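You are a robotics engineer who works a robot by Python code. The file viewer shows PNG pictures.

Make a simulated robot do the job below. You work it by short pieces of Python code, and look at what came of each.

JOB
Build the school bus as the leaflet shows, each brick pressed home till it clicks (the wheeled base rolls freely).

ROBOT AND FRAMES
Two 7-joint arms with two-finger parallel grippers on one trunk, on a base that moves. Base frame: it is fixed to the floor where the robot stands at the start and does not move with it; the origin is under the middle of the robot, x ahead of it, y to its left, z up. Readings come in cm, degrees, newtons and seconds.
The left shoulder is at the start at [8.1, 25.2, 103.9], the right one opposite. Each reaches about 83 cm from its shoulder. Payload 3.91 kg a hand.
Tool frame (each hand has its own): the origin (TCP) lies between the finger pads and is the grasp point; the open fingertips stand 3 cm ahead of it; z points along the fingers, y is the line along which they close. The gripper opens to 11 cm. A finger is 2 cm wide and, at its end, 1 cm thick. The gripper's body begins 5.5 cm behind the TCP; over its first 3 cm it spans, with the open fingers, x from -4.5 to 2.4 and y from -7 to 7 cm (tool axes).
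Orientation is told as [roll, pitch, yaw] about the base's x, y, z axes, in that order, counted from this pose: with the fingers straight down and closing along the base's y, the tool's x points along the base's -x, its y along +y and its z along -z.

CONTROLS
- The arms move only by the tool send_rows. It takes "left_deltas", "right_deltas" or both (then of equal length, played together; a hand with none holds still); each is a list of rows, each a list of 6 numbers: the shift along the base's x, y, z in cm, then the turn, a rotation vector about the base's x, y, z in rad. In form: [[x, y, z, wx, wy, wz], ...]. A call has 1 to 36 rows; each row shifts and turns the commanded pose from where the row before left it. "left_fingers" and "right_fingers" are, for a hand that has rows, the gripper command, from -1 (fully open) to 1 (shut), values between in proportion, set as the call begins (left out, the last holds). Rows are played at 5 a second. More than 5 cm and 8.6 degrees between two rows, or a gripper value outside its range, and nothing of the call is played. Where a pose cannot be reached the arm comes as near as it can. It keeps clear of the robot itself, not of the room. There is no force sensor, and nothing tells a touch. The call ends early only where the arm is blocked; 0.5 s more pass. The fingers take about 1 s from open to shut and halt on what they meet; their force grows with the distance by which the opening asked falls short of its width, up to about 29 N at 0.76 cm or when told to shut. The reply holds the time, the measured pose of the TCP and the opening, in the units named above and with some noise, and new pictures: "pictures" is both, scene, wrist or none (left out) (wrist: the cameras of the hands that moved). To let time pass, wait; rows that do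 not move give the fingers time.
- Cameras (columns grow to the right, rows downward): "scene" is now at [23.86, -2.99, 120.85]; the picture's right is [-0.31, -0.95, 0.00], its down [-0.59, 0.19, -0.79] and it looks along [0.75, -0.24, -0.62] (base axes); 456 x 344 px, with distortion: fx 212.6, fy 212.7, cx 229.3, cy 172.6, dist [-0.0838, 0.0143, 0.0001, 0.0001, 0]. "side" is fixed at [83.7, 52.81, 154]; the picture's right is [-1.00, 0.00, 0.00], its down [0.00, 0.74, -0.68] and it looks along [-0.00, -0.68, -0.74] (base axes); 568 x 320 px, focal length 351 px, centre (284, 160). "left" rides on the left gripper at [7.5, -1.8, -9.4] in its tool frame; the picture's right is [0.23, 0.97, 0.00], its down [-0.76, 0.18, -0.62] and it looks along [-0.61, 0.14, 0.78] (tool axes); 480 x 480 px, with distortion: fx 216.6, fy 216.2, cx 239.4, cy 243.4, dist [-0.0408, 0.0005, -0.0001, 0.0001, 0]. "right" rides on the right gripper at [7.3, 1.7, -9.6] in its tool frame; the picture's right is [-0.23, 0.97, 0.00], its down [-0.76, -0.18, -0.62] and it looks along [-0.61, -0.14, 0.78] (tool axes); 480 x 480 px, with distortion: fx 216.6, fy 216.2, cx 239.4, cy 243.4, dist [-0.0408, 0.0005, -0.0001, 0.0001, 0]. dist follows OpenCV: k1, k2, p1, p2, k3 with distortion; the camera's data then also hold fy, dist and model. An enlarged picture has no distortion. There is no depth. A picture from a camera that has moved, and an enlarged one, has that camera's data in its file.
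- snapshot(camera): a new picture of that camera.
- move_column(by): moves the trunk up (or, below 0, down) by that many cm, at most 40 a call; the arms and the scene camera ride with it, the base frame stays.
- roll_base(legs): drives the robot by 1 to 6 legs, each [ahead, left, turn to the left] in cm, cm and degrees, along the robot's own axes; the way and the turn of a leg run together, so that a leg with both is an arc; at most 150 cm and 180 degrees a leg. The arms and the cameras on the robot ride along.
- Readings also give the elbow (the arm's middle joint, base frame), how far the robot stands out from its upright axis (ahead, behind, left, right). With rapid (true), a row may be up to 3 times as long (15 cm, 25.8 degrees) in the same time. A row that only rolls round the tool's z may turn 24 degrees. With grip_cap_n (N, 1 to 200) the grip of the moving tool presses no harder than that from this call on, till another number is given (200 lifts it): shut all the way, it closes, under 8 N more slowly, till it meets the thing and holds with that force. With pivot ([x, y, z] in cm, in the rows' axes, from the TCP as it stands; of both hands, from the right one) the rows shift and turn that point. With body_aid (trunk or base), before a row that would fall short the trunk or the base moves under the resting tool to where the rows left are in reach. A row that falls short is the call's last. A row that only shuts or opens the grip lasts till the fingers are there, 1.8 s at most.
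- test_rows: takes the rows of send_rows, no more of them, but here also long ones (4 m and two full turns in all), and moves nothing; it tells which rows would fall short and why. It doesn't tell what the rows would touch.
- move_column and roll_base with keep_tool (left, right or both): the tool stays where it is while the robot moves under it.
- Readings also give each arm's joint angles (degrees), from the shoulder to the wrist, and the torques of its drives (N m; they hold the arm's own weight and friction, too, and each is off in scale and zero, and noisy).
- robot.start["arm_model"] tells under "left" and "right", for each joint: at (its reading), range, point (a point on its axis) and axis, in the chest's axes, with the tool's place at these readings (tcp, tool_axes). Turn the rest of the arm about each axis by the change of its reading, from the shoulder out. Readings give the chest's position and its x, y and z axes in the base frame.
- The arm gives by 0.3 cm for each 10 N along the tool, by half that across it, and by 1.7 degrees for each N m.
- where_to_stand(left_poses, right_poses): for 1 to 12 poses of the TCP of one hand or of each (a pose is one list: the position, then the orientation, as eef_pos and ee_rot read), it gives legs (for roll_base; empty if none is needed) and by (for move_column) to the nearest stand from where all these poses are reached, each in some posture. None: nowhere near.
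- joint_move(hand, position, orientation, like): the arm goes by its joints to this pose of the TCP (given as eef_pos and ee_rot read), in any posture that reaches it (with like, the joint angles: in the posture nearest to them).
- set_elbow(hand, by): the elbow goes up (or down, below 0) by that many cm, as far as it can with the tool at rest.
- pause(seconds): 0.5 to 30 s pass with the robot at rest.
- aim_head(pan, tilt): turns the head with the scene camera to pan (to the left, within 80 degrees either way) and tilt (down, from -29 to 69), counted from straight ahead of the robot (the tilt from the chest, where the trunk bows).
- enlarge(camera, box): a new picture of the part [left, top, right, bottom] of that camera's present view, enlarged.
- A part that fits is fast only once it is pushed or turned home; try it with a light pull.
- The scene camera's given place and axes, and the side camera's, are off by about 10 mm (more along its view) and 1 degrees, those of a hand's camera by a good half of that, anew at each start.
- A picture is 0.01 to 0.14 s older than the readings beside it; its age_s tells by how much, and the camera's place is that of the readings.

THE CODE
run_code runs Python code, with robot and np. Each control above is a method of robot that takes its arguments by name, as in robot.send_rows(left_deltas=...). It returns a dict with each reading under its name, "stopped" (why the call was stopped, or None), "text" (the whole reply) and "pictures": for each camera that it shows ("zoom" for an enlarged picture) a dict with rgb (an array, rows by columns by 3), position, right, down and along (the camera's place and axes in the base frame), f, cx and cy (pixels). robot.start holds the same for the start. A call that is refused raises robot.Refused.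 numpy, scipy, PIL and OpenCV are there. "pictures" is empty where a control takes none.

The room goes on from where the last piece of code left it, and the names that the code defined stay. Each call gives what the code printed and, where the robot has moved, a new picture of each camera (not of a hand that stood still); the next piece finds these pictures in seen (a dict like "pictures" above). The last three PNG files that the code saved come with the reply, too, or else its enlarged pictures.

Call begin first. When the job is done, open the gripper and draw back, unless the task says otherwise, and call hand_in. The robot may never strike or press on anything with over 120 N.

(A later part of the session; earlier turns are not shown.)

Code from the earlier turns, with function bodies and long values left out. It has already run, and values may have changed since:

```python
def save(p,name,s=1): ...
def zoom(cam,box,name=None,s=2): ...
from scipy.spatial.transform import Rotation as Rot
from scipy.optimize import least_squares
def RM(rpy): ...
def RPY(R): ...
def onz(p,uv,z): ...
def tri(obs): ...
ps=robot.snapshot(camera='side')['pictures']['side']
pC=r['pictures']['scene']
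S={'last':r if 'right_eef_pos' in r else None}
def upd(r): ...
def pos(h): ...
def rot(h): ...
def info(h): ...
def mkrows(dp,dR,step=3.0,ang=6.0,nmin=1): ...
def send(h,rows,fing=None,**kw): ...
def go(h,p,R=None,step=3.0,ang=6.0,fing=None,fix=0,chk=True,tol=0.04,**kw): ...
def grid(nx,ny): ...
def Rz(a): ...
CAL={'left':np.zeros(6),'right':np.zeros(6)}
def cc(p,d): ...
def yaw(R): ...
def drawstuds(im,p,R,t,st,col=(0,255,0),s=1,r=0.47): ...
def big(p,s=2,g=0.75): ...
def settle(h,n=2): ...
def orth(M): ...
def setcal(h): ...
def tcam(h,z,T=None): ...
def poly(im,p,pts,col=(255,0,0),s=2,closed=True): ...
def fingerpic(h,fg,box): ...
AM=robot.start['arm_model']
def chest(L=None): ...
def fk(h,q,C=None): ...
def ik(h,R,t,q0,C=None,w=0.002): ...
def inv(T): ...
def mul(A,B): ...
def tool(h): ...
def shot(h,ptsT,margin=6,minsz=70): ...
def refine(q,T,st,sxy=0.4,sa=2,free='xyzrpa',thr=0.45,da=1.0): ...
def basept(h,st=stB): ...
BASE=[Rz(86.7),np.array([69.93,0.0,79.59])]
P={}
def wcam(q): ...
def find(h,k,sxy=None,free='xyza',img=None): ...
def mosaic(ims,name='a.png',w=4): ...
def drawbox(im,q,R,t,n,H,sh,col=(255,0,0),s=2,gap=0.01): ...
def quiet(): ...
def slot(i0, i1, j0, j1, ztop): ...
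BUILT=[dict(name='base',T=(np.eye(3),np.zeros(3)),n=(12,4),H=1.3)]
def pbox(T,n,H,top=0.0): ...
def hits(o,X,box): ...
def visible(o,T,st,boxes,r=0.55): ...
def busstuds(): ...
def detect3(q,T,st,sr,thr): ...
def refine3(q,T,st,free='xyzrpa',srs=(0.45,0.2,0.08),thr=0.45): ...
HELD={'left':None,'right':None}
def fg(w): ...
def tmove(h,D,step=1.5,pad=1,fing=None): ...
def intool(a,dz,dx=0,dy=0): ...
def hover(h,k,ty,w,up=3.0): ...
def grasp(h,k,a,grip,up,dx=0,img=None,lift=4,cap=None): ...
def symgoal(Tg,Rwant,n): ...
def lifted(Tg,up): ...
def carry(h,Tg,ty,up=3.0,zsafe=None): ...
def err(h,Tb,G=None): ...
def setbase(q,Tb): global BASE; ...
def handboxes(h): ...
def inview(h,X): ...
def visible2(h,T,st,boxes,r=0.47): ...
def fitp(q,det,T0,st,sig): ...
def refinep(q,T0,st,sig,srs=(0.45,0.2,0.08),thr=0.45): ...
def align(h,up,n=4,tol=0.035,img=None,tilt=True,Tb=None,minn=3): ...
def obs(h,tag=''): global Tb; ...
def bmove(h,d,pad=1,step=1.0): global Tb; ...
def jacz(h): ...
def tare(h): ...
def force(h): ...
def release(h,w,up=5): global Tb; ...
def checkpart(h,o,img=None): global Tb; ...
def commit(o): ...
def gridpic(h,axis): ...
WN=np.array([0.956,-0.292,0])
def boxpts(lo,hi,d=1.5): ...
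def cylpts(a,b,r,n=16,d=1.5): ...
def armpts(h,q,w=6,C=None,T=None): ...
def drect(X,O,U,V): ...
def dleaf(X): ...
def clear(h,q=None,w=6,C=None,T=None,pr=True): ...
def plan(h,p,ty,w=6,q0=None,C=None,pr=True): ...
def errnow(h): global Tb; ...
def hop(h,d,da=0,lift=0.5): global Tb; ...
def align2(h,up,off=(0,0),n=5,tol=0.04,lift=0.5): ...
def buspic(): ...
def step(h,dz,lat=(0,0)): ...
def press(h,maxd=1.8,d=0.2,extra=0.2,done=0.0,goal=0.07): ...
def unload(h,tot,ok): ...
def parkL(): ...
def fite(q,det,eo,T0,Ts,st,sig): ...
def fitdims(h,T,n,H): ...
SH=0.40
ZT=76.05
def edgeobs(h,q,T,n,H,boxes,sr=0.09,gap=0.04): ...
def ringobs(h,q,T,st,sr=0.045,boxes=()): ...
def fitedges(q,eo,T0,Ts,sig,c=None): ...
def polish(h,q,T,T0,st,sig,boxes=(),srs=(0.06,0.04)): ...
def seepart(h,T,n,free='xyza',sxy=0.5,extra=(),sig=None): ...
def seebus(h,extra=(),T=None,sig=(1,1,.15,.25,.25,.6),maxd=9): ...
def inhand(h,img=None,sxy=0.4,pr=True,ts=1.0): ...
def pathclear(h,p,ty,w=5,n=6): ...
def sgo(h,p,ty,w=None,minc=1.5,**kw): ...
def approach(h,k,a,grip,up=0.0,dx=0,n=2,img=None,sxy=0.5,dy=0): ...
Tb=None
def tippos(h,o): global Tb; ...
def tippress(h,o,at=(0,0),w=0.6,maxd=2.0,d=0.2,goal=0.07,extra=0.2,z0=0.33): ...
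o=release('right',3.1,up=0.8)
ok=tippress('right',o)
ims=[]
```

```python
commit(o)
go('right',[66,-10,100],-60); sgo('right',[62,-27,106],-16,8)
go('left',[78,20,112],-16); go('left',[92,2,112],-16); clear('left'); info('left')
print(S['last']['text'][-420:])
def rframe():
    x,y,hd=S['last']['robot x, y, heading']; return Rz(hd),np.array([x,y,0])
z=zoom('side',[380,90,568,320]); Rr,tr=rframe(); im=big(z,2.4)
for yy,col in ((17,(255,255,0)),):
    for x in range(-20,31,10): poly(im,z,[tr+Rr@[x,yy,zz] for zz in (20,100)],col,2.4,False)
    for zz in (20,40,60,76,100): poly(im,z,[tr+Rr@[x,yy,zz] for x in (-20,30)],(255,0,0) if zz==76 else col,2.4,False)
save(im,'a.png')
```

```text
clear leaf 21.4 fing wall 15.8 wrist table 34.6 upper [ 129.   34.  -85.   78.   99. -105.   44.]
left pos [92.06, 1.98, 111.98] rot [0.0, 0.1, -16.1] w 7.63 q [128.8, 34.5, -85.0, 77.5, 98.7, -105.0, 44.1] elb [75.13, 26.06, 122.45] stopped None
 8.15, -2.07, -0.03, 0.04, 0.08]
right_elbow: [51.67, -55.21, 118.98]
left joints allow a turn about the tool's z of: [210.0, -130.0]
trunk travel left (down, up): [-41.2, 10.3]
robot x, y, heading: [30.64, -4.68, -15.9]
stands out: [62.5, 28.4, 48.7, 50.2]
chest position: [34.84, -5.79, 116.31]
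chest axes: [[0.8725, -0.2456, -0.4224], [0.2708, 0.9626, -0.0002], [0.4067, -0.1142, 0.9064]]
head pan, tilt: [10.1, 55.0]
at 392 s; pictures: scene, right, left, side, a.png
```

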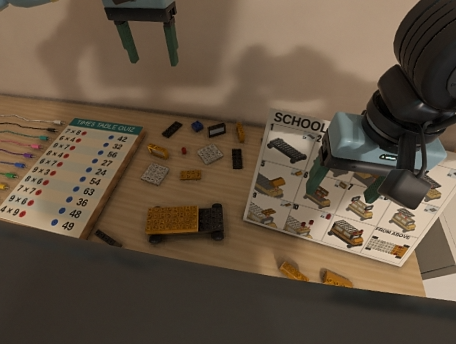

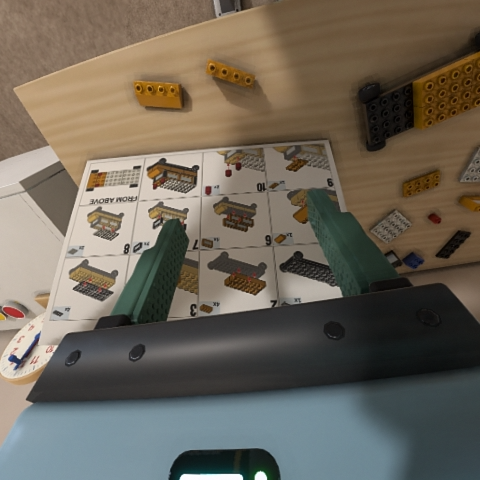

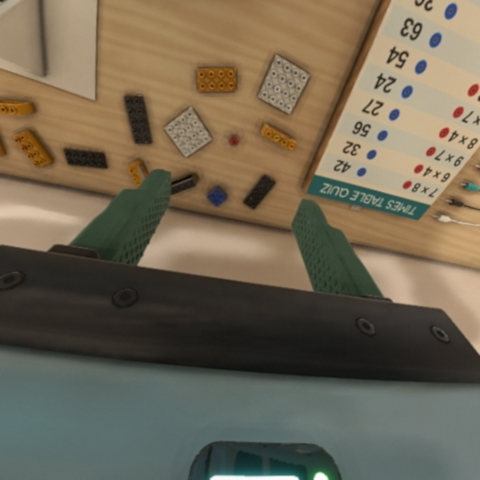

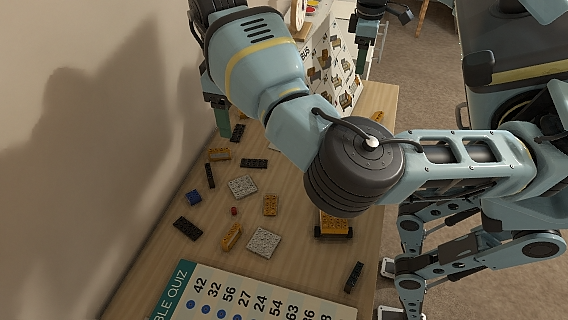

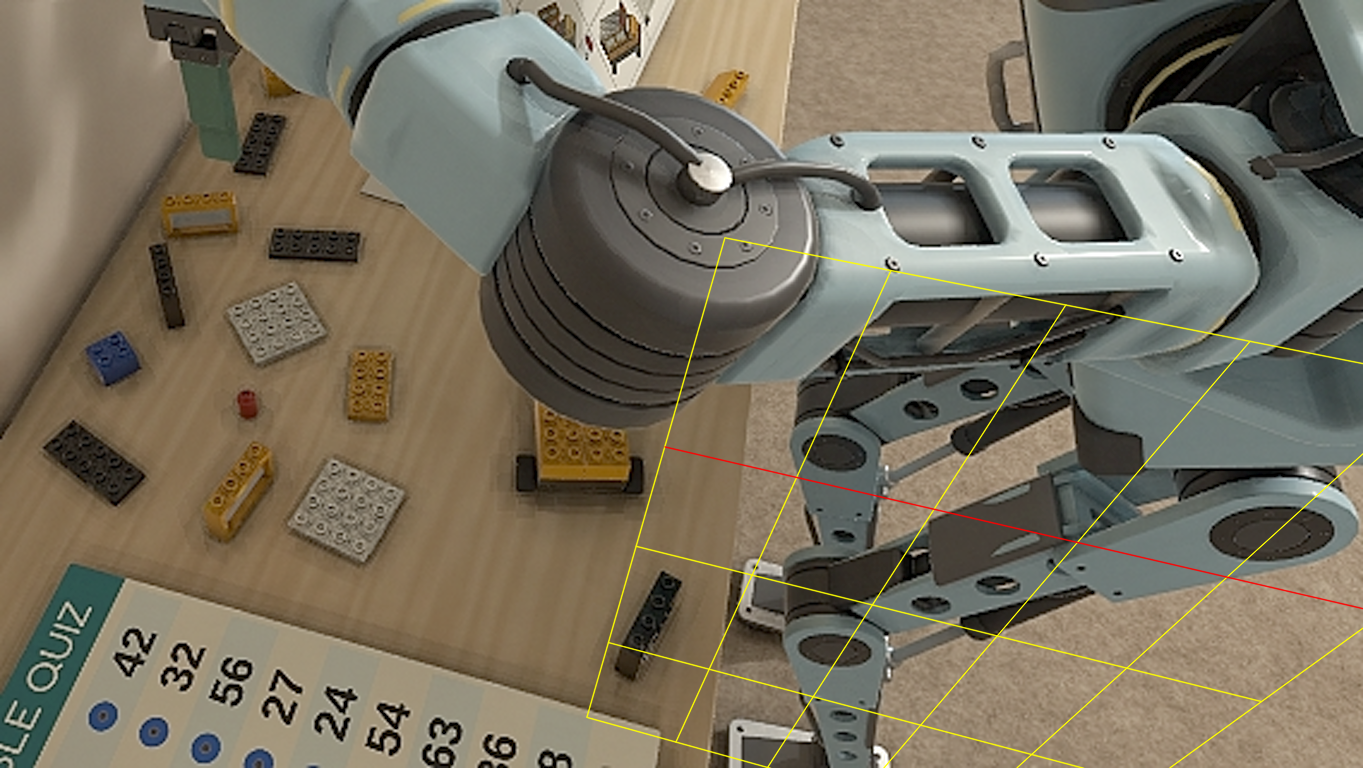

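```python
pr_=cc(seen['right'],CAL['right']); E=onz(pr_,[(14,88),(120,50),(220,15)],ZT); print(E,E@WN)
pl_=cc(seen['left'],CAL['left']); print(onz(pl_,[(33,147)],ZT+2.3))
ims=[]
go('left',[95,-14,112],-60); settle('left')
for k in ('Y5','Y6','K3','K4','W3'):
    try:
        R,t,det,q=find('left',k,img=ims,free='xya'); P[k]['t'][:2]=t[:2]; P[k]['yaw']=yaw(R)
    except Exception as ex: print(k,ex)
mosaic(ims,w=5)
```

```text
[[ 38.663 -54.13   76.05 ]
 [ 44.223 -36.474  76.05 ]
 [ 48.125 -22.624  76.05 ]] [52.767 52.927 52.614]
[ 93.323 -37.392  78.35 ]
Y5 2 / 8 [ 93.882 -38.665  78.34 ] 12.6 e 0.001
Y6 0 / 8 [ 93.701 -48.311  78.34 ] 76.0 e 9
K3 10 / 10 [ 96.888 -29.412  77.06 ] 78.3 e 0.01
K4 0 / 10 [ 85.229 -57.585  77.06 ] 27.2 e 9
W3 2 / 4 [ 86.364 -37.955  80.26 ] 78.6 e 0.006
at 394 s; pictures: scene, left, side, a.png
```

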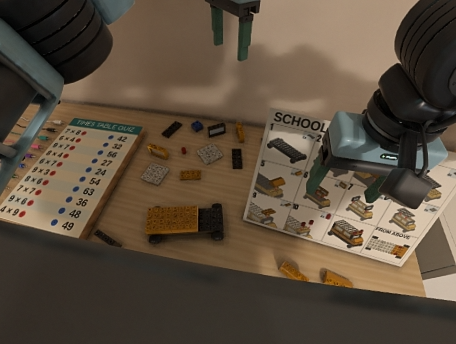

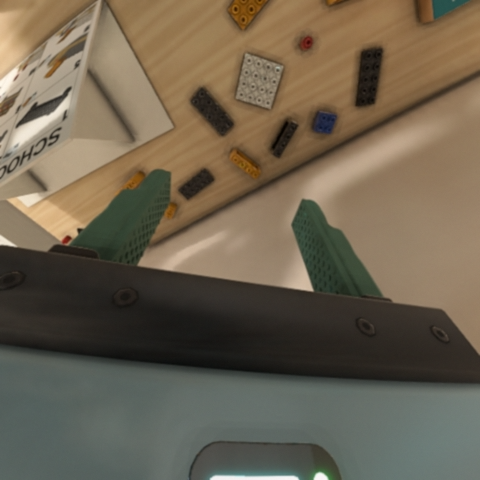

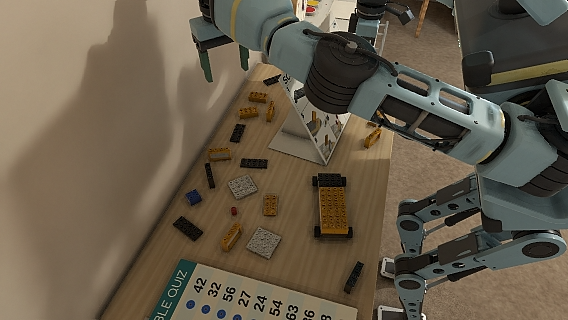

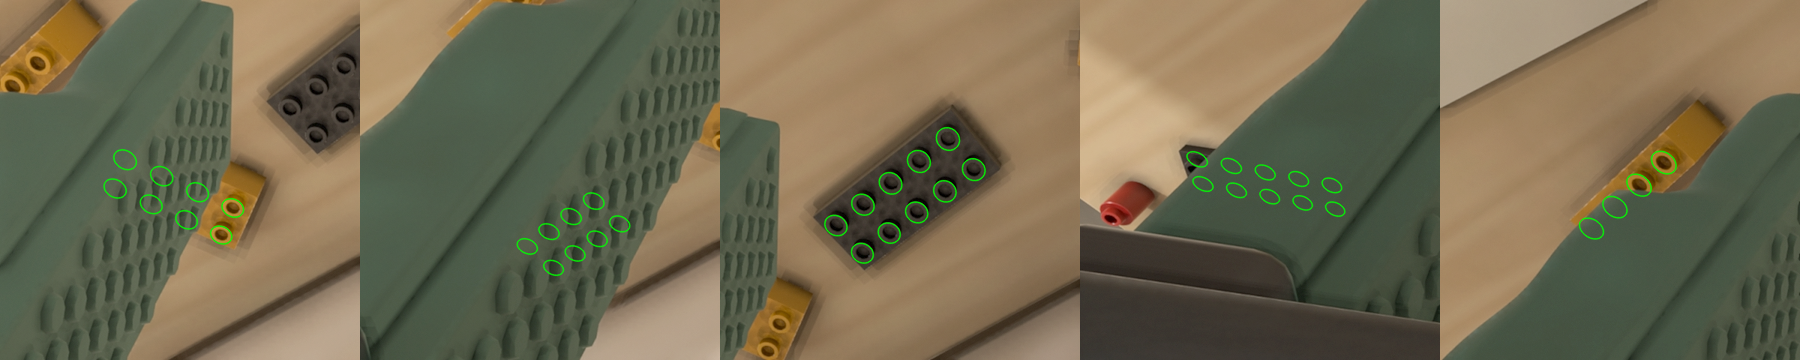

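```python
P['Y6'].update(t=np.array([91.2,-46.7,78.34]),yaw=None); P['K4'].update(t=np.array([85.6,-58,77.06]),yaw=None); P['Y5']['yaw']=None
go('left',[95,-15,112],-105,fing=-1); settle('left',3); ims=[]
for k in ('Y5','Y6','K4','W3','R2'):
    try:
        R,t,det,q=find('left',k,img=ims,free='xya',sxy=1.5)
        if len(det)>=len(grid(*P[k]['n']))*0.7: P[k]['t'][:2]=t[:2]; P[k]['yaw']=yaw(R)
    except Exception as ex: print(k,ex)
mosaic(ims,w=5)
```

```text
Y5 8 / 8 [ 94.038 -38.71   78.34 ] 12.4 e 0.005
Y6 8 / 8 [ 90.984 -46.968  78.34 ] -13.6 e 0.004
K4 1 / 10 [ 86.75 -57.5   77.06] 32.0 e 9
W3 4 / 4 [ 86.518 -37.993  80.26 ] 78.8 e 0.006
R2 0 / 1 [ 80.735 -64.356  78.34 ] 0.0 e 0
at 397 s; pictures: scene, left, side, a.png
```

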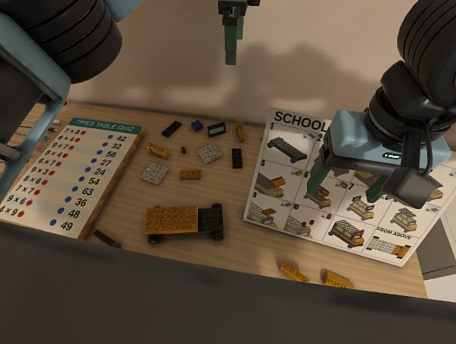

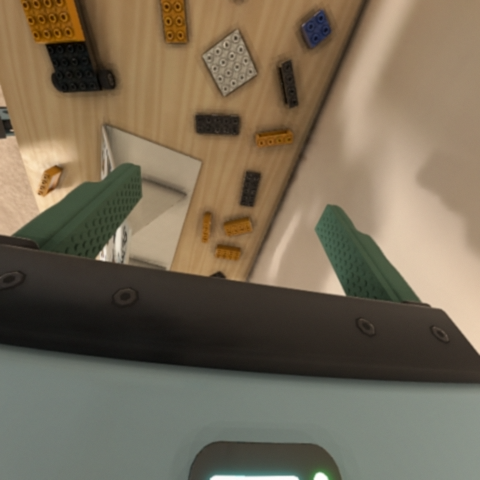

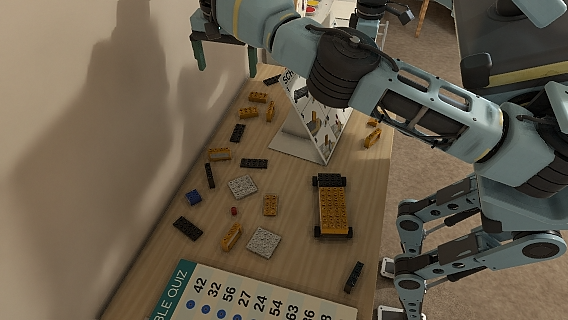

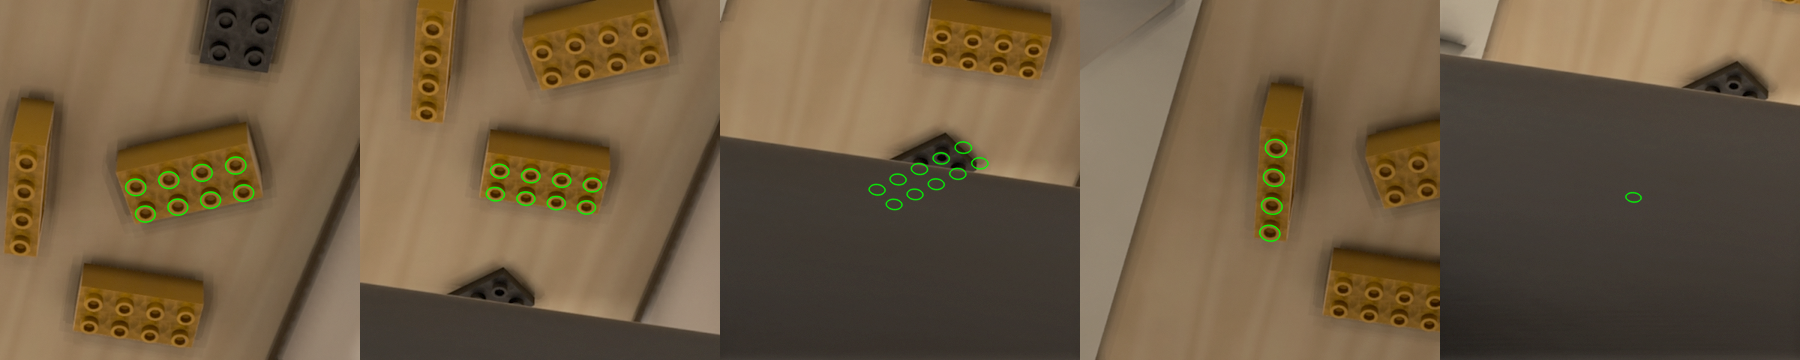

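```python
P['K4'].update(t=np.array([85.4,-58.3,77.06]),yaw=32); P['R2']['t'][:2]=80.5,-64; P['R2']['yaw']=0; P['R1']['yaw']=0
WS=np.array([0.292,0.956,0])
def chestat(d,s,hd,zc=116):
    c=WN*(52.75-d)+WS*s; pitch=np.interp(zc,[104.9,116,126],[33.6,25.4,15]); x=np.interp(zc,[104.9,116,126],[6.35,4.26,1.5])
    return Rz(hd)@Rot.from_euler('y',pitch,degrees=True).as_matrix(),c+Rz(hd)@[x,0,zc]
def ik3(h,R,t,q3,C,q0):
    rg=np.array(AM[h]['range']); q0=np.clip(q0,rg[:,0]+.5,rg[:,1]-.5)
    def f(q):
        R2,t2,_=fk(h,q,C); return np.r_[t2-t,20*Rot.from_matrix(R2@R.T).as_rotvec(),0.02*(q[2]-q3)]
    s=least_squares(f,q0,bounds=(rg[:,0],rg[:,1])); return s.x,np.linalg.norm(s.fun[:6])
TG={'Y5':([94.04,-38.7,81.05],12.4),'Y6':([91,-47,81.05],-13.6),'K3':([96.9,-29.4,79.8],-11.7),'K4':([85.4,-58.3,79.8],32),'W3':([86.5,-38,81.3],-101),'R2':([80.5,-64,80],-60)}
q0=np.array([110,10,-100,70,-90,80,-100.])
for d,s,hd,zc in [(12,4.5,-17,116),(14,4.5,-17,122),(16,-3,5,122)]:
    C=chestat(d,s,hd,zc); print('stand',d,s,hd,zc)
    for k,(p,ty) in TG.items():
        o=[]
        for q3 in (-90,-115,-140):
            q,e=ik3('right',RM([0,0,ty]),np.array(p),q3,C,q0); c=clear('right',q,4,C,pr=False); o.append(f'e{e:.1f} L{c[0]:.1f} W{c[1]:.1f}')
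        print('  ',k,o,np.round(q))
```

```text
stand 12 4.5 -17 116
   Y5 ['e0.0 L0.2 W2.1', 'e0.0 L2.1 W2.1', 'e0.0 L4.0 W2.2'] [ 123.    9. -140.   64.  -55.   53. -170.]
   Y6 ['e0.0 L0.3 W2.7', 'e0.0 L2.0 W2.7', 'e0.0 L4.3 W2.9'] [ 125.   20. -140.   69.  -60.   52. -149.]
   K3 ['e0.0 L0.1 W2.1', 'e0.0 L0.6 W2.1', 'e0.0 L2.0 W2.2'] [ 118.   -5. -140.   50.  -50.   56. -144.]
   K4 ['e5.2 L0.4 W7.0', 'e5.2 L0.4 W7.0', 'e5.2 L0.4 W7.0'] [ 128.   37. -144.   88.  -90.   43. -172.]
   W3 ['e0.0 L0.1 W8.9', 'e0.0 L0.2 W8.9', 'e0.0 L1.2 W8.9'] [ 129.   17. -140.   88.  -69.   46.  -40.]
   R2 ['e0.0 L0.5 W7.3', 'e0.0 L0.5 W7.3', 'e0.0 L1.3 W7.3'] [ 126.   46. -140.   76.  -69.   52. -118.]
stand 14 4.5 -17 122
   Y5 ['e1.0 L0.3 W3.3', 'e1.0 L0.6 W3.3', 'e1.1 L0.9 W3.3'] [  97.    9. -114.   44.  -81.   63. -172.]
   Y6 ['e0.0 L0.3 W3.1', 'e0.0 L1.7 W3.1', 'e0.0 L3.0 W3.2'] [ 105.   12. -140.   45.  -52.   53. -162.]
   K3 ['e1.0 L0.1 W3.5', 'e1.0 L0.1 W3.5', 'e1.0 L0.1 W3.5'] [  92.  -15. -140.   11.  -48.   64. -161.]
   K4 ['e6.3 L0.3 W8.0', 'e6.3 L0.3 W8.0', 'e6.3 L0.3 W8.0'] [ 113.   30. -145.   75.  -90.   36. -172.]
   W3 ['e0.0 L0.2 W8.9', 'e0.0 L0.1 W8.9', 'e0.0 L0.6 W8.9'] [ 112.   12. -140.   71.  -65.   46.  -49.]
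   R2 ['e0.0 L0.1 W7.3', 'e0.0 L0.1 W7.3', 'e0.0 L0.9 W7.3'] [ 107.   35. -140.   55.  -56.   49. -129.]
stand 16 -3 5 122
   Y5 ['e0.0 L2.4 W2.1', 'e0.0 L4.8 W2.1', 'e0.0 L6.0 W2.1'] [ 111.   27. -140.   65.  -62.   47. -161.]
   Y6 ['e0.0 L2.8 W2.6', 'e0.0 L5.0 W2.6', 'e0.0 L6.5 W2.6'] [ 112.   39. -140.   73.  -69.   46. -138.]
   K3 ['e0.0 L0.7 W2.1', 'e0.0 L2.6 W2.1', 'e0.0 L3.3 W2.1'] [ 105.   11. -140.   48.  -54.   52. -138.]
   K4 ['e3.0 L3.1 W5.8', 'e3.0 L3.4 W5.8', 'e3.0 L3.6 W5.8'] [ 116.   56. -145.   86.  -90.   40. -172.]
   W3 ['e0.0 L0.3 W8.9', 'e0.0 L1.4 W8.9', 'e0.0 L2.2 W8.9'] [ 115.   35. -140.   88.  -81.   44.  -27.]
   R2 ['e0.0 L2.0 W7.3', 'e0.0 L2.6 W7.3', 'e0.0 L3.2 W7.3'] [ 114.   67. -140.   82.  -80.   45. -105.]
at 397 s; pictures: none, as the robot has not moved
```

```python
TG['K4']=([85.4,-58.3,79.8],-58); TG['R2']=([80.5,-64,80],-60)
res=[]
for zc in (120,125):
  for a in (20,35,50,65):
    d=8*np.cos(np.radians(a))+17*np.sin(np.radians(a))+4
    for s in (-10,-18,-26):
        C=chestat(d,s,a-17,zc); o=[]
        for k,(p,ty) in TG.items():
            q,e=ik3('right',RM([0,0,ty]),np.array(p),-110,C,q0); c=clear('right',q,4,C,pr=False); o.append(c[0] if e<0.3 else -1)
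        print(zc,a,round(d,1),s,np.round(o,1))
```

```text
120 20 17.3 -10 [ 3.3  4.2 -1.   3.3  0.9  3.1]
120 20 17.3 -18 [ 1.3  3.9 -1.   4.4  0.7  4.8]
120 20 17.3 -26 [-1.   2.5 -1.   5.1  0.1  5.8]
120 35 20.3 -10 [5.  5.2 2.5 3.8 1.6 3.2]
120 35 20.3 -18 [ 4.1  5.6 -1.   4.8  1.8  4.8]
120 35 20.3 -26 [ 1.7  4.5 -1.   5.7  1.4  5.9]
120 50 22.2 -10 [5.8 5.7 4.6 4.3 1.9 3.3]
120 50 22.2 -18 [6.1 6.5 3.4 5.1 2.4 4.8]
120 50 22.2 -26 [ 5.   6.7 -1.   6.1  2.5  5.8]
120 65 22.8 -10 [6.3 6.4 5.4 6.4 2.1 5.7]
120 65 22.8 -18 [6.4 6.7 5.4 6.4 2.7 5.5]
120 65 22.8 -26 [6.4 6.7 4.3 6.7 3.  6. ]
125 20 17.3 -10 [ 2.1  4.  -1.   3.5  0.8  3.3]
125 20 17.3 -18 [-1.   3.1 -1.   4.   0.4  4.4]
125 20 17.3 -26 [-1.  -1.  -1.   4.2  0.2  5.2]
125 35 20.3 -10 [4.6 5.3 0.5 4.3 1.5 3.6]
125 35 20.3 -18 [ 3.2  5.4 -1.   4.9  1.5  5. ]
125 35 20.3 -26 [-1.   4.4 -1.   5.4  0.9  5.7]
125 50 22.2 -10 [5.9 6.3 3.9 5.4 2.2 4.5]
125 50 22.2 -18 [5.7 6.7 1.6 5.9 2.4 5.3]
125 50 22.2 -26 [ 4.6  6.6 -1.   6.4  2.2  6.1]
125 65 22.8 -10 [6.4 6.7 5.6 7.2 2.7 6.1]
125 65 22.8 -18 [6.4 6.7 5.  7.4 2.9 6.3]
125 65 22.8 -26 [6.4 6.7 3.1 7.6 3.  6.4]
at 397 s; pictures: none, as the robot has not moved
```

```python
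go('left',[88,2,112],-40); go('left',[72,18,108],-16); info('left')
r=upd(robot.move_column(by=5))
r=upd(robot.roll_base(legs=[[-1.3,-18.4,0]])); print(r['robot x, y, heading'],r['stopped'])
r=upd(robot.roll_base(legs=[[0,0,64]])); print(r['text']); clear('right')
r=upd(robot.aim_head(pan=-45,tilt=45))
```

```text
left pos [71.71, 17.92, 108.04] rot [0.0, -0.1, -16.4] w 11.0 q [127.7, 76.8, -79.5, 134.0, 108.4, -104.2, 59.2] elb [61.94, 46.05, 118.31] stopped None
[24.77, -22.08, -15.8] None
time_s: 408.7
left_eef_pos: [21.13, 24.65, 113.07]
left_ee_rot: [-0.1, 0.2, 49.1]
left_grip_width: 11.0
left_joint angles: [91.4, 70.6, -48.9, 130.3, 103.2, -112.8, 59.8]
left_joint torques: [10.5, 3.04, 8.0, -1.78, -0.01, 0.02, -0.06]
left_elbow: [-6.79, 27.23, 119.36]
right_eef_pos: [57.98, -3.02, 111.01]
right_ee_rot: [0.0, 0.2, 49.5]
right_grip_width: 8.03
right_joint angles: [99.0, 33.7, -63.3, 123.8, -83.6, 112.2, -90.0]
right_joint torques: [13.22, 0.36, 7.38, -0.62, -0.09, -0.06, 0.04]
right_elbow: [77.29, -23.83, 118.47]
trunk travel left (down, up): [-46.7, 4.7]
robot x, y, heading: [24.87, -22.63, 49.6]
stands out: [41.4, 28.0, 63.4, 48.8]
chest position: [25.87, -20.57, 121.89]
chest axes: [[0.6165, 0.7266, -0.3033], [-0.7626, 0.6469, -0.0001], [0.1961, 0.2314, 0.9529]]
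head pan, tilt: [10.1, 55.0]
  clear leaf 9.6 elbow wall 20.8 elbow table 35.4 elbow [ 99.  34. -63. 124. -84. 112. -90.]
at 410 s; pictures: scene, right, left, side
```

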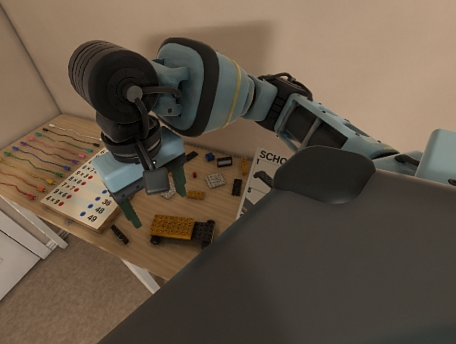

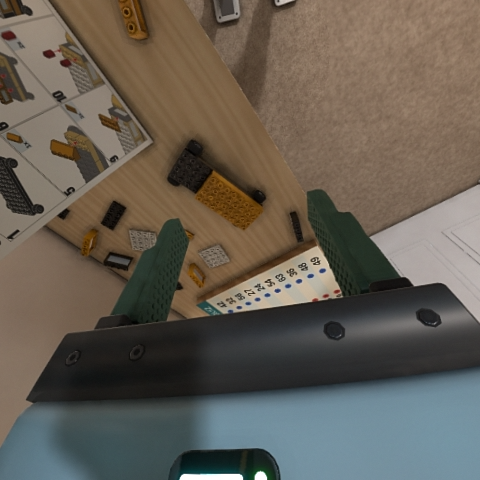

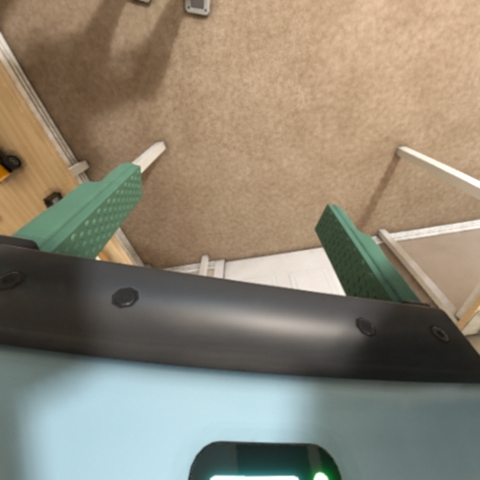

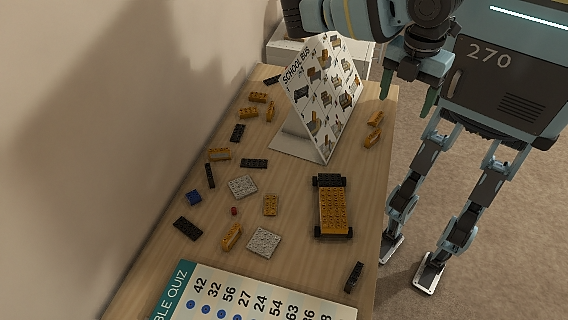

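```python
print('clock base',tri([(ps,(298,33)),(pC,(545/2,70/2))]),'cabinet corner',tri([(ps,(366,59)),(pC,(583/2,160/2))]))
sgo('right',[66,-3,104],20); settle('right'); Tb=None
Tb,st,det,e,q=seebus('right',sig=(1,1,.5,.25,.25,1)); W=mul(q['T'],Tb); print(len(det),len(st),e,W[1],yaw(W[0]),BASE[1],yaw(BASE[0]))
im=big(q,1); drawstuds(im,q,*Tb,st); save(im,'a.png'); clear('right')
```

```text
clock base [ 77.189 -88.72   80.248] cabinet corner [ 51.65  -66.647  80.111]
46 46 0.0098136758582136 [70.1    0.009 79.568] 87.76785563198492 [70.154  0.003 79.59 ] 87.7497003885483
  clear leaf 11.1 elbow wall 17.8 elbow table 33.4 body [100.  46. -78. 118. -91.  98. -78.]
at 413 s; pictures: scene, right, side, a.png
```

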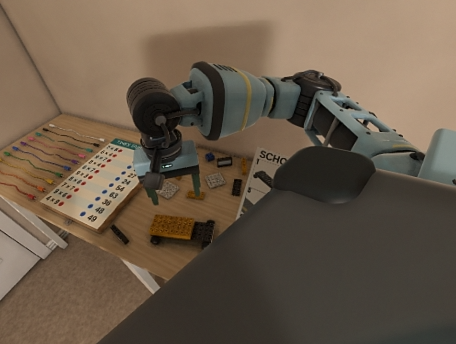

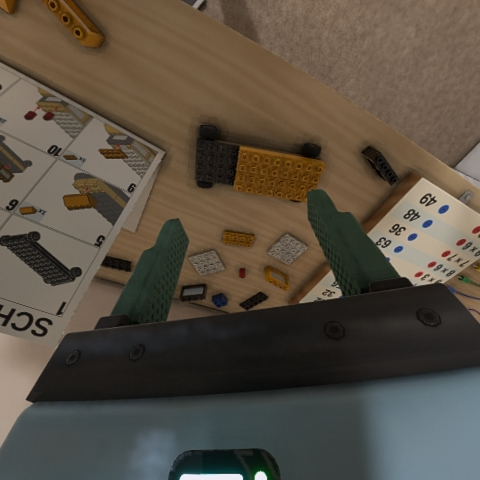

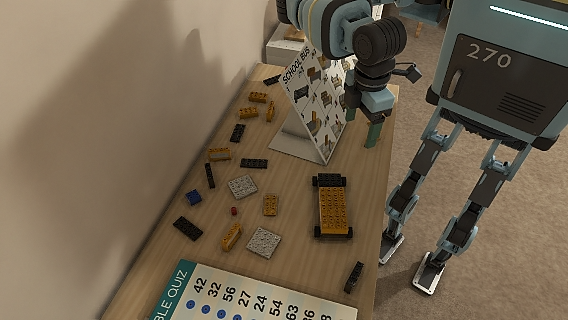

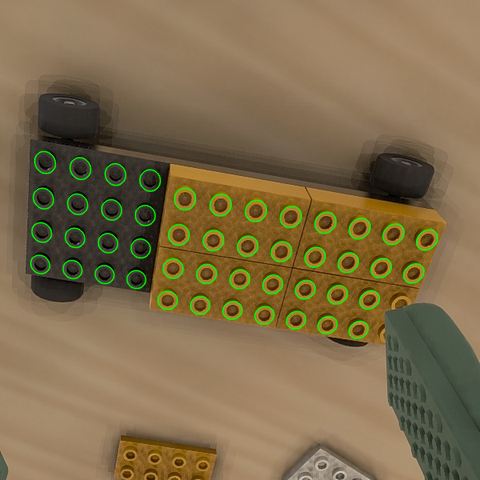

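```python
for ty in (-92,-2): _=plan('right',[71.5,-6.4,84.5],ty,4)
sgo('right',[70,-6,112],12,4.0); sgo('right',[82,-18,112],12); sgo('right',[92,-36,111],12); clear('right',w=4); info('right')
_=plan('right',TG['Y5'][0],12.4,4)
```

```text
[71.5, -6.4, 84.5] -92 ik err 0.0  clear leaf 0.1 elbow wall 17.4 elbow table 13.9 body [  73.   51.  -77.  108. -115.   83.   18.]
[71.5, -6.4, 84.5] -2 ik err 0.0  clear leaf 2.3 elbow wall 17.2 elbow table 14.0 body [  81.   52.  -88.  108. -112.   78.  -70.]
  clear leaf 12.4 fing wall 4.8 wrist table 40.1 elbow [ 100.   96.  -67.   99.  -87.  104. -139.]
right pos [91.83, -35.87, 111.31] rot [0.1, -0.5, 11.9] w 4.03 q [100.2, 96.4, -67.1, 98.7, -86.9, 104.4, -139.4] elb [71.4, -57.52, 122.38] stopped None
[94.04, -38.7, 81.05] 12.4 ik err 0.0  clear leaf 6.4 cam wall 2.1 wrist table 10.5 body [  72.   87.  -91.   83.  -87.   54. -148.]
at 418 s; pictures: scene, right, side
```

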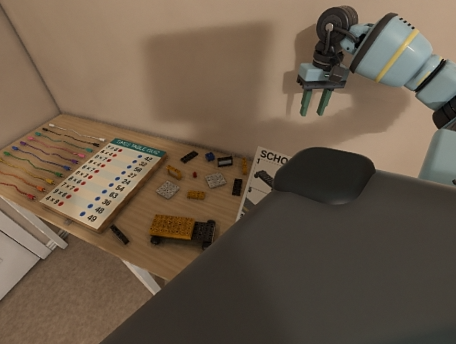

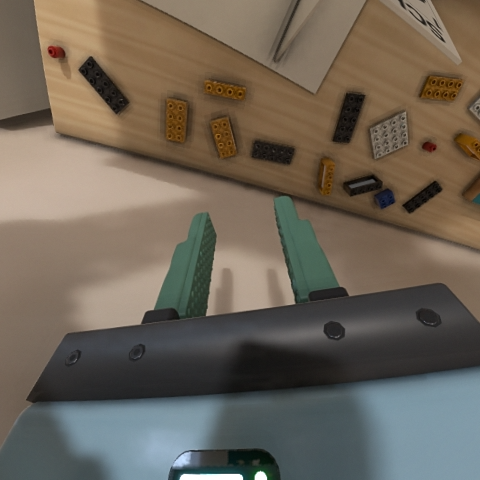

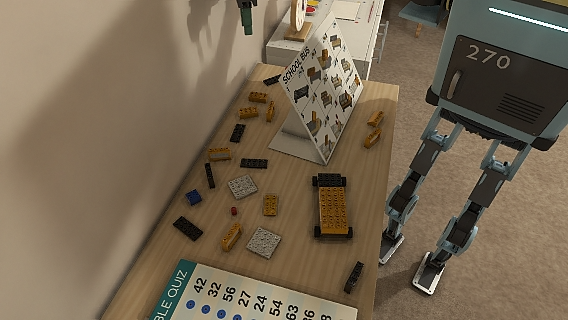

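```python
settle('right')
for k in ('Y5','Y6','K3','K4','W3','R2','W2','KW2'):
    R,t,det,q=find('right',k,free='xya',sxy=1.0)
    if len(det)>=len(grid(*P[k]['n']))*0.7: P[k]['t'][:2]=t[:2]; P[k]['yaw']=yaw(R)
def descend(h,p,ty,w,minc=2.0,dz=5):
    p=np.array(p,float); p0=pos(h); n=int(np.ceil(np.linalg.norm(p-p0)/dz))
    for i in range(1,n+1):
        sgo(h,p0+(p-p0)*i/n,ty,w,minc=minc,step=2.0)
    clear(h,w=w)
descend('right',[92.5,-38,100],12.4,4.0); descend('right',P['Y5']['t']+[-0.8,0,10],12.4,4.0); info('right'); quiet()
```

```text
Y5 8 / 8 [ 94.069 -38.697  78.34 ] 12.5 e 0.002
Y6 8 / 8 [ 90.99  -46.988  78.34 ] -13.6 e 0.006
K3 10 / 10 [ 97.073 -29.4    77.06 ] 78.4 e 0.003
K4 10 / 10 [ 85.416 -58.356  77.06 ] 31.2 e 0.012
W3 4 / 4 [ 86.533 -38.003  80.26 ] 78.9 e 0.004
R2 1 / 1 [ 80.389 -63.982  78.34 ] 0.0 e 0
W2 4 / 4 [101.471 -18.539  80.26 ] 5.3 e 0.002
KW2 4 / 4 [103.434 -10.377  80.26 ] -73.6 e 0.004
  clear leaf 7.4 cam wall 3.7 wrist table 29.6 body [  90.  100.  -78.   99.  -88.   84. -143.]
  clear leaf 5.3 cam wall 2.6 wrist table 17.8 body [  80.   94.  -88.   91.  -88.   64. -146.]
right pos [93.14, -38.76, 88.3] rot [0.0, 0.1, 12.5] w 4.03 q [79.8, 94.3, -88.1, 91.4, -88.2, 63.8, -146.1] elb [72.5, -56.7, 120.79] stopped None
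at 424 s; pictures: scene, right, side
```

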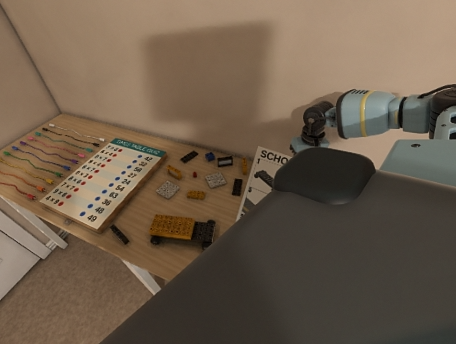

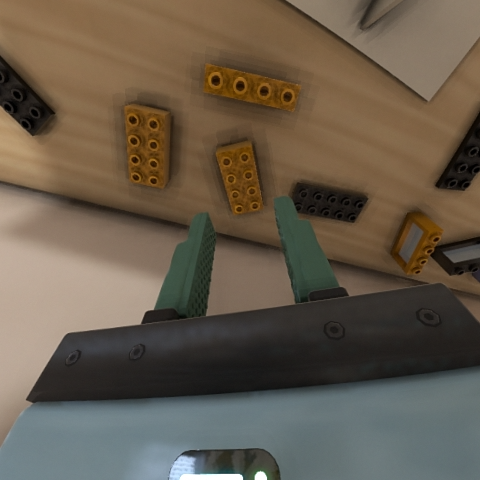

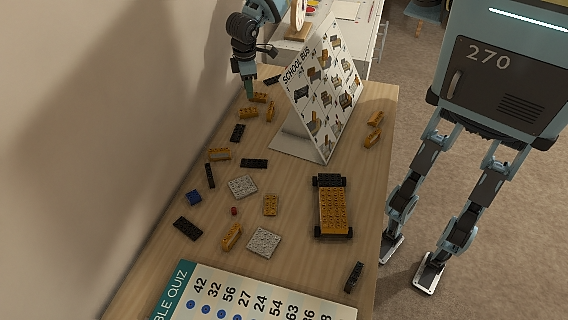

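```python
hover('right','Y5',12.5,4.8,up=2.0); clear('right',w=4.8); ims=[]
T=approach('right','Y5',0,1.2,up=3.2,n=1)
T=grasp('right','Y5',0,1.2,3.2,img=ims,lift=5,cap=200); mosaic(ims)
descend('right',[92.5,-38,100],12.4,None or 3.1) if False else None
def travel(h,p,ty,minc=2.0,dz=5):
    p=np.array(p,float); p0=pos(h); y0=RPY(rot(h))[2]; dy=(ty-y0+180)%360-180; n=int(max(np.ceil(np.linalg.norm(p-p0)/dz),np.ceil(abs(dy)/30),1)); m=[]
    for i in range(1,n+1):
        sgo(h,p0+(p-p0)*i/n,y0+dy*i/n,None,minc=minc,step=2.0); m.append(clear(h,w=S['last'][h+'_grip_width'],pr=False))
    print('  travel min clear',np.min(m,0),S['last'][h+'_joint angles'],S['last'][h+'_grip_width'])
travel('right',[92,-37,100],12); travel('right',[91,-34,112],12,dz=7); travel('right',[82,-18,112],5,dz=10); travel('right',[72,-5,108],-40,dz=10)
```

```text
clear leaf 7.2 cam wall 1.9 wrist table 12.9 body [  76.   89.  -91.   85.  -87.   57. -148.]
  Y5 8 off [ 0.257 -0.182  0.472] [-0.098  0.111 -0.085] 0.005
  Y5 8 off [-0.042  0.043 -0.049] [-0.005  0.021 -0.09 ] 0.005
  Y5 8 off [-0.095  0.099  0.159] [-0.101  0.105 -0.098] 0.004
  Y5 8 off [ 0.062 -0.036 -0.019] [ 0.001 -0.07   0.465] 0.004
  Y5 8 off [-0.09   0.081  0.015] [-0.007  0.011 -0.066] 0.004
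  width 3.04
  held 8 [-0.072  0.057  1.385] ang [0.012 0.166 0.058] 0.004 w 3.04
  travel min clear [ 4.566  2.526 18.14 ] [81.9, 99.8, -71.3, 100.4, -86.7, 82.1, -141.6] 3.04
  travel min clear [10.322  5.344 35.489] [90.7, 94.9, -56.5, 100.0, -85.7, 105.7, -136.0] 3.04
  travel min clear [ 6.996 12.592 37.679] [94.7, 73.8, -57.4, 112.2, -85.7, 110.0, -97.2] 3.04
  travel min clear [10.43  14.874 36.882] [101.1, 52.0, -70.3, 113.5, -88.3, 104.5, -29.6] 3.04
at 443 s; pictures: scene, right, side, a.png
```

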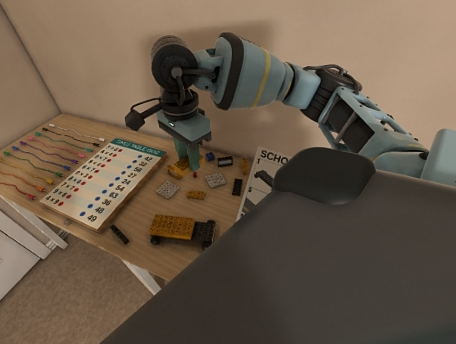

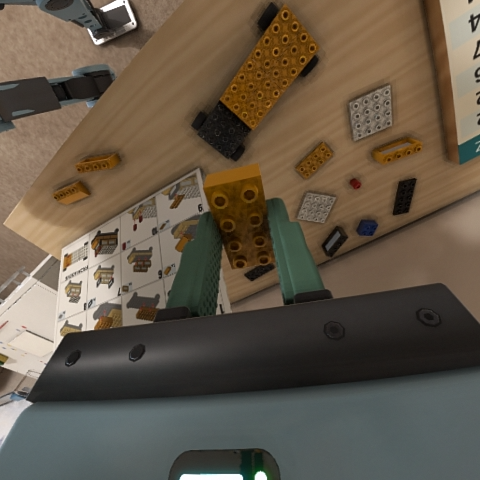

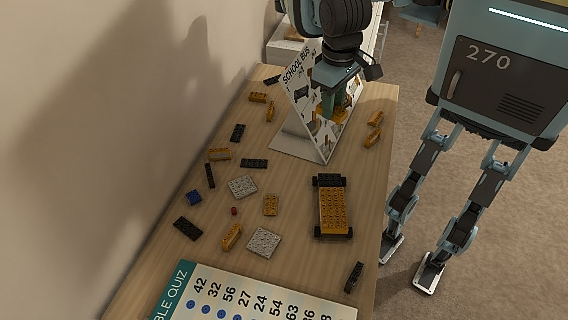

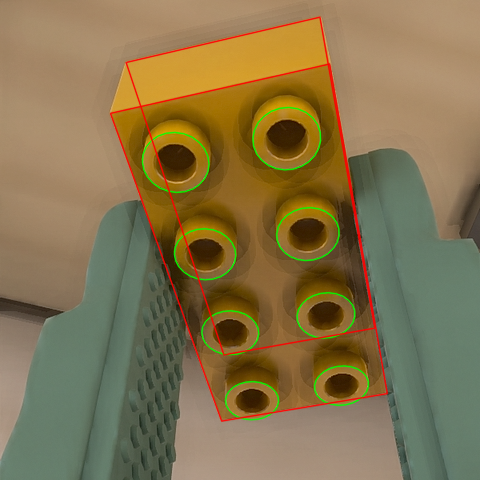

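```python
for q3 in (-85,-100,-115,-130):
    q,e=ik3('right',RM([0,0,-92]),np.array([71.5,-6.4,83]),q3,None,np.array(S['last']['right_joint angles'])); print(q3,round(e,2),fk('right',q)[2][3],end=''); clear('right',q,4)
travel('right',[71.5,-5,99],-92)
r=upd(robot.set_elbow(hand='right',by=8)); info('right'); clear('right')
```

```text
-85 0.0 [ 77.826 -35.665 109.498]  clear leaf 1.1 elbow wall 17.2 elbow table 12.4 body [  78.   51.  -85.  107. -114.   78.   19.]
-100 0.0 [ 78.871 -34.271 113.027]  clear leaf 3.8 fore wall 17.2 elbow table 12.4 body [  90.   51. -100.  107. -109.   71.   22.]
-115 0.0 [ 79.423 -32.368 116.684]  clear leaf 5.2 fore wall 17.2 elbow table 12.4 body [ 101.   48. -115.  107. -105.   63.   25.]
-130 0.0 [ 79.338 -29.721 120.642]  clear leaf 6.7 fore wall 17.3 elbow table 12.5 body [ 112.   44. -130.  107. -100.   54.   27.]
  travel min clear [ 8.313 16.094 28.541] [91.9, 52.9, -74.9, 115.3, -98.0, 95.4, 22.2] 3.04
right pos [71.43, -5.02, 99.15] rot [-0.2, 0.3, -91.8] w 3.04 q [114.6, 52.9, -103.7, 115.0, -89.8, 80.3, 22.9] elb [79.75, -34.55, 123.1] stopped None
  clear leaf 13.3 fing wall 16.3 elbow table 28.5 body [ 115.   53. -104.  115.  -90.   80.   23.]
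at 447 s; pictures: scene, right, side
```

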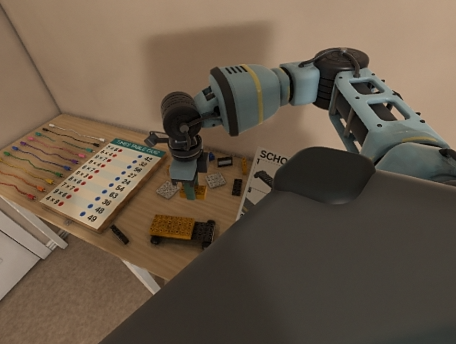

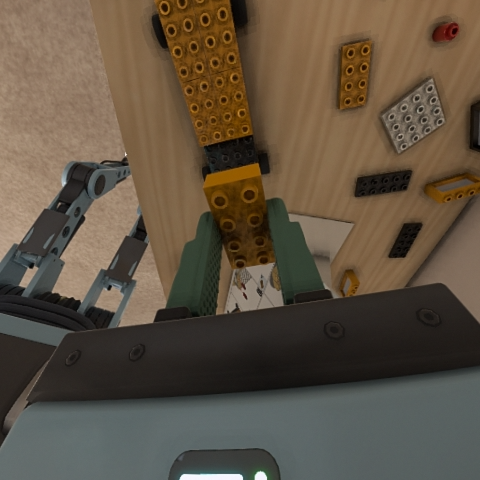

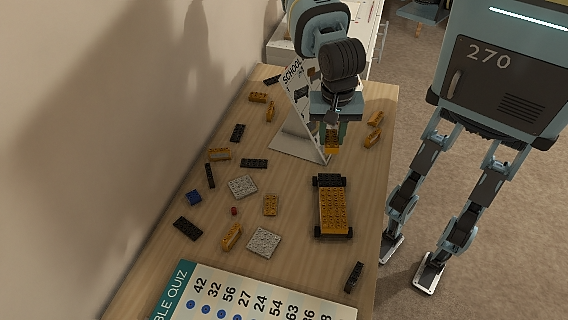

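```python
_send=send
def send(h,rows,fing=None,**kw):
    r=_send(h,rows,fing,**kw)
    if r['stopped']: raise RuntimeError(r['stopped'])
    c=clear(h,w=S['last'][h+'_grip_width'],pr=False); S['c']=c
    if c[0]<S.get('minleaf',1.8) or c[1]<S.get('minwall',0.8): clear(h,w=S['last'][h+'_grip_width']); raise RuntimeError('guard: clearance')
    return r
r=upd(robot.set_elbow(hand='right',by=3))
travel('right',[71.5,-6,90],-92)
carry('right',slot(8,11,2,3,1.89),-92,up=3.2); ims=[]; inhand('right',ims); clear('right',w=3)
Tb=None; errnow('right'); setbase(S['q'],Tb); align2('right',2.7,(-0.25,0),n=2,tol=.08); align2('right',0.8,(-0.25,0),n=1,tol=.1); clear('right',w=3)
def seat(h,off=(0,0),up=0.62,tries=3,tol=0.04,zc=0.375,lift=0.4):
    """align, lower with light force; True once the part has dropped onto the detent"""
    for tr in range(tries):
        dp,da=align2(h,up,off,n=5,tol=tol,lift=lift); tare(h); tot=-(dp[2]-0.34); 
        for i in range(6):
            dp,da=step(h,-0.15); tot+=0.15
            if tot>0.22: break
        if dp[2]<zc and np.abs(dp[:2]).max()<0.04: return True,tot
        print('  not captured'); bmove(h,[0,0,tot+0.25])
    return False,0
ok,tot=seat('right',(-0.01,0)); print(ok,tot); clear('right',w=3); quiet()
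```

```text
travel min clear [ 9.726 16.218 19.477] [115.3, 49.3, -120.6, 112.9, -95.4, 65.3, 25.5] 3.04
  held 8 [-0.086  0.055  1.401] ang [0.118 0.001 0.088] 0.005 w 3.04
  clear leaf 7.5 fore wall 16.7 elbow table 15.4 body [ 110.   48. -122.  111. -101.   61.   27.]
  align 19 [0.068 0.179 3.206] [-0.177 -0.122 -0.008]
  align 18 [-0.075 -0.073  2.713] [ 0.23  -0.045  0.016]
  align 18 [-0.421 -0.094  2.763] [ 0.218 -0.041  0.02 ]
  align 19 [-0.417 -0.097  2.765] [0.259 0.006 0.041]
  align 18 [-0.194  0.135  0.821] [ 0.232 -0.021  0.004]
  clear leaf 6.2 fore wall 17.0 elbow table 13.1 body [ 108.   47. -123.  109. -102.   58.   27.]
  align 18 [-0.194  0.133  0.827] [ 0.209 -0.002  0.005]
  align 18 [-0.091 -0.063  0.543] [0.184 0.053 0.004]
  align 18 [ 0.002 -0.045  0.649] [0.196 0.027 0.002]
  align 18 [-0.009  0.057  0.59 ] [ 0.175  0.064 -0.013]
  align 18 [-0.099 -0.016  0.603] [0.196 0.018 0.021]
  align 18 [ 0.009 -0.002  0.69 ] [ 0.264  0.028 -0.01 ]
  -0.15 held[-0.091  0.054  1.407] F0 n18 [ 0.012 -0.009  0.528] [ 0.205 -0.024 -0.023]
  -0.15 held[-0.091  0.054  1.408] F-0 n18 [-0.021 -0.008  0.395] [ 0.15  -0.041 -0.005]
  -0.15 held[-0.089  0.055  1.405] F4 n18 [-0.019  0.005  0.349] [-0.013 -0.078 -0.032]
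  -0.15 held[-0.091  0.055  1.407] F7 n18 [-0.02   0.005  0.332] [-0.063 -0.106 -0.003]
True 0.24984277831716445
  clear leaf 6.0 fore wall 17.2 elbow table 12.6 body [ 107.   47. -122.  108. -102.   58.   27.]
at 462 s; pictures: scene, right, side
```

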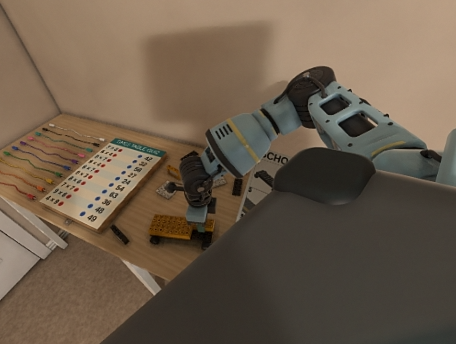

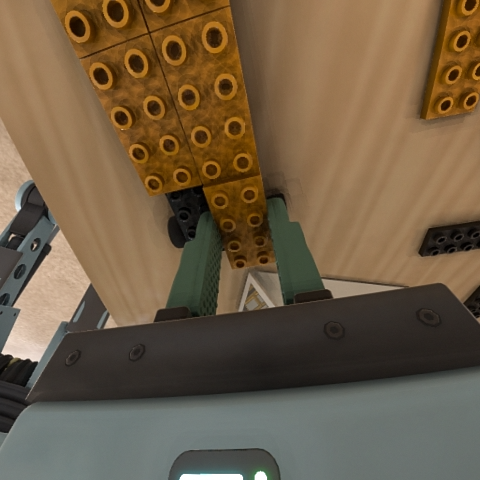

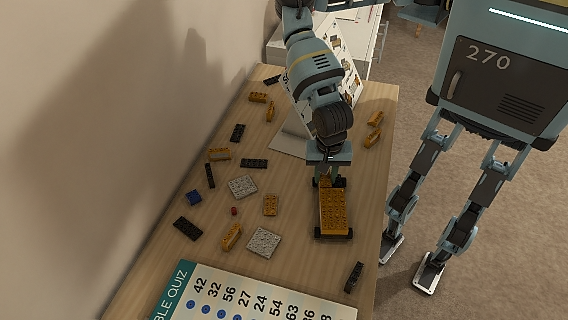

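```python
def finish(h,tot,w,wv=7,maxd=2.0,up=5,goal=0.07):
    ok,tot=press(h,done=tot,maxd=maxd,goal=goal); print(ok,round(tot,2)); unload(h,tot,ok)
    if ok:
        o=release(h,w,up=up); send(h,[[0]*6]*3,fg(wv)); ims=[]; dp,da=checkpart(h,o,ims); mosaic(ims)
        if abs(dp[2])<0.08 and np.abs(dp[:2]).max()<0.08: commit(o); print('committed',o['name'],len(BUILT)-1)
        return o
def step(h,dz,lat=(0,0)):
    bmove(h,[lat[0],lat[1],dz]); inhand(h,sxy=0,pr=False); dp,da=errnow(h)
    print(f"  {dz:+.2f} hz{HELD[h]['T'][1][2]:.2f} F{force(h):.0f} n{S['nd']}",np.round(dp,2),np.round(da,1)); return dp,da
o=finish('right',tot,4.2)
```

```text
-0.20 hz1.41 F12 n18 [-0.02  0.    0.32] [-0.  -0.2 -0. ]
  -0.20 hz1.40 F16 n18 [-0.02  0.01  0.3 ] [-0.1 -0.3 -0. ]
  -0.20 hz1.40 F18 n18 [-0.03  0.01  0.28] [-0.1 -0.4 -0. ]
  -0.20 hz1.40 F17 n18 [-0.03  0.    0.04] [-0.  -0.3  0. ]
  -0.20 hz1.40 F23 n18 [-0.03  0.01  0.04] [-0.  -0.3 -0. ]
True 1.25
  unloaded F 3
  check Y5 bus 23/23 e0.009 part 8 e0.004 [-0.017  0.003  0.039] [-0.063 -0.344 -0.009] BASE [70.141  0.247 79.59 ] 87.82
committed Y5 5
at 470 s; pictures: scene, right, side, a.png
```

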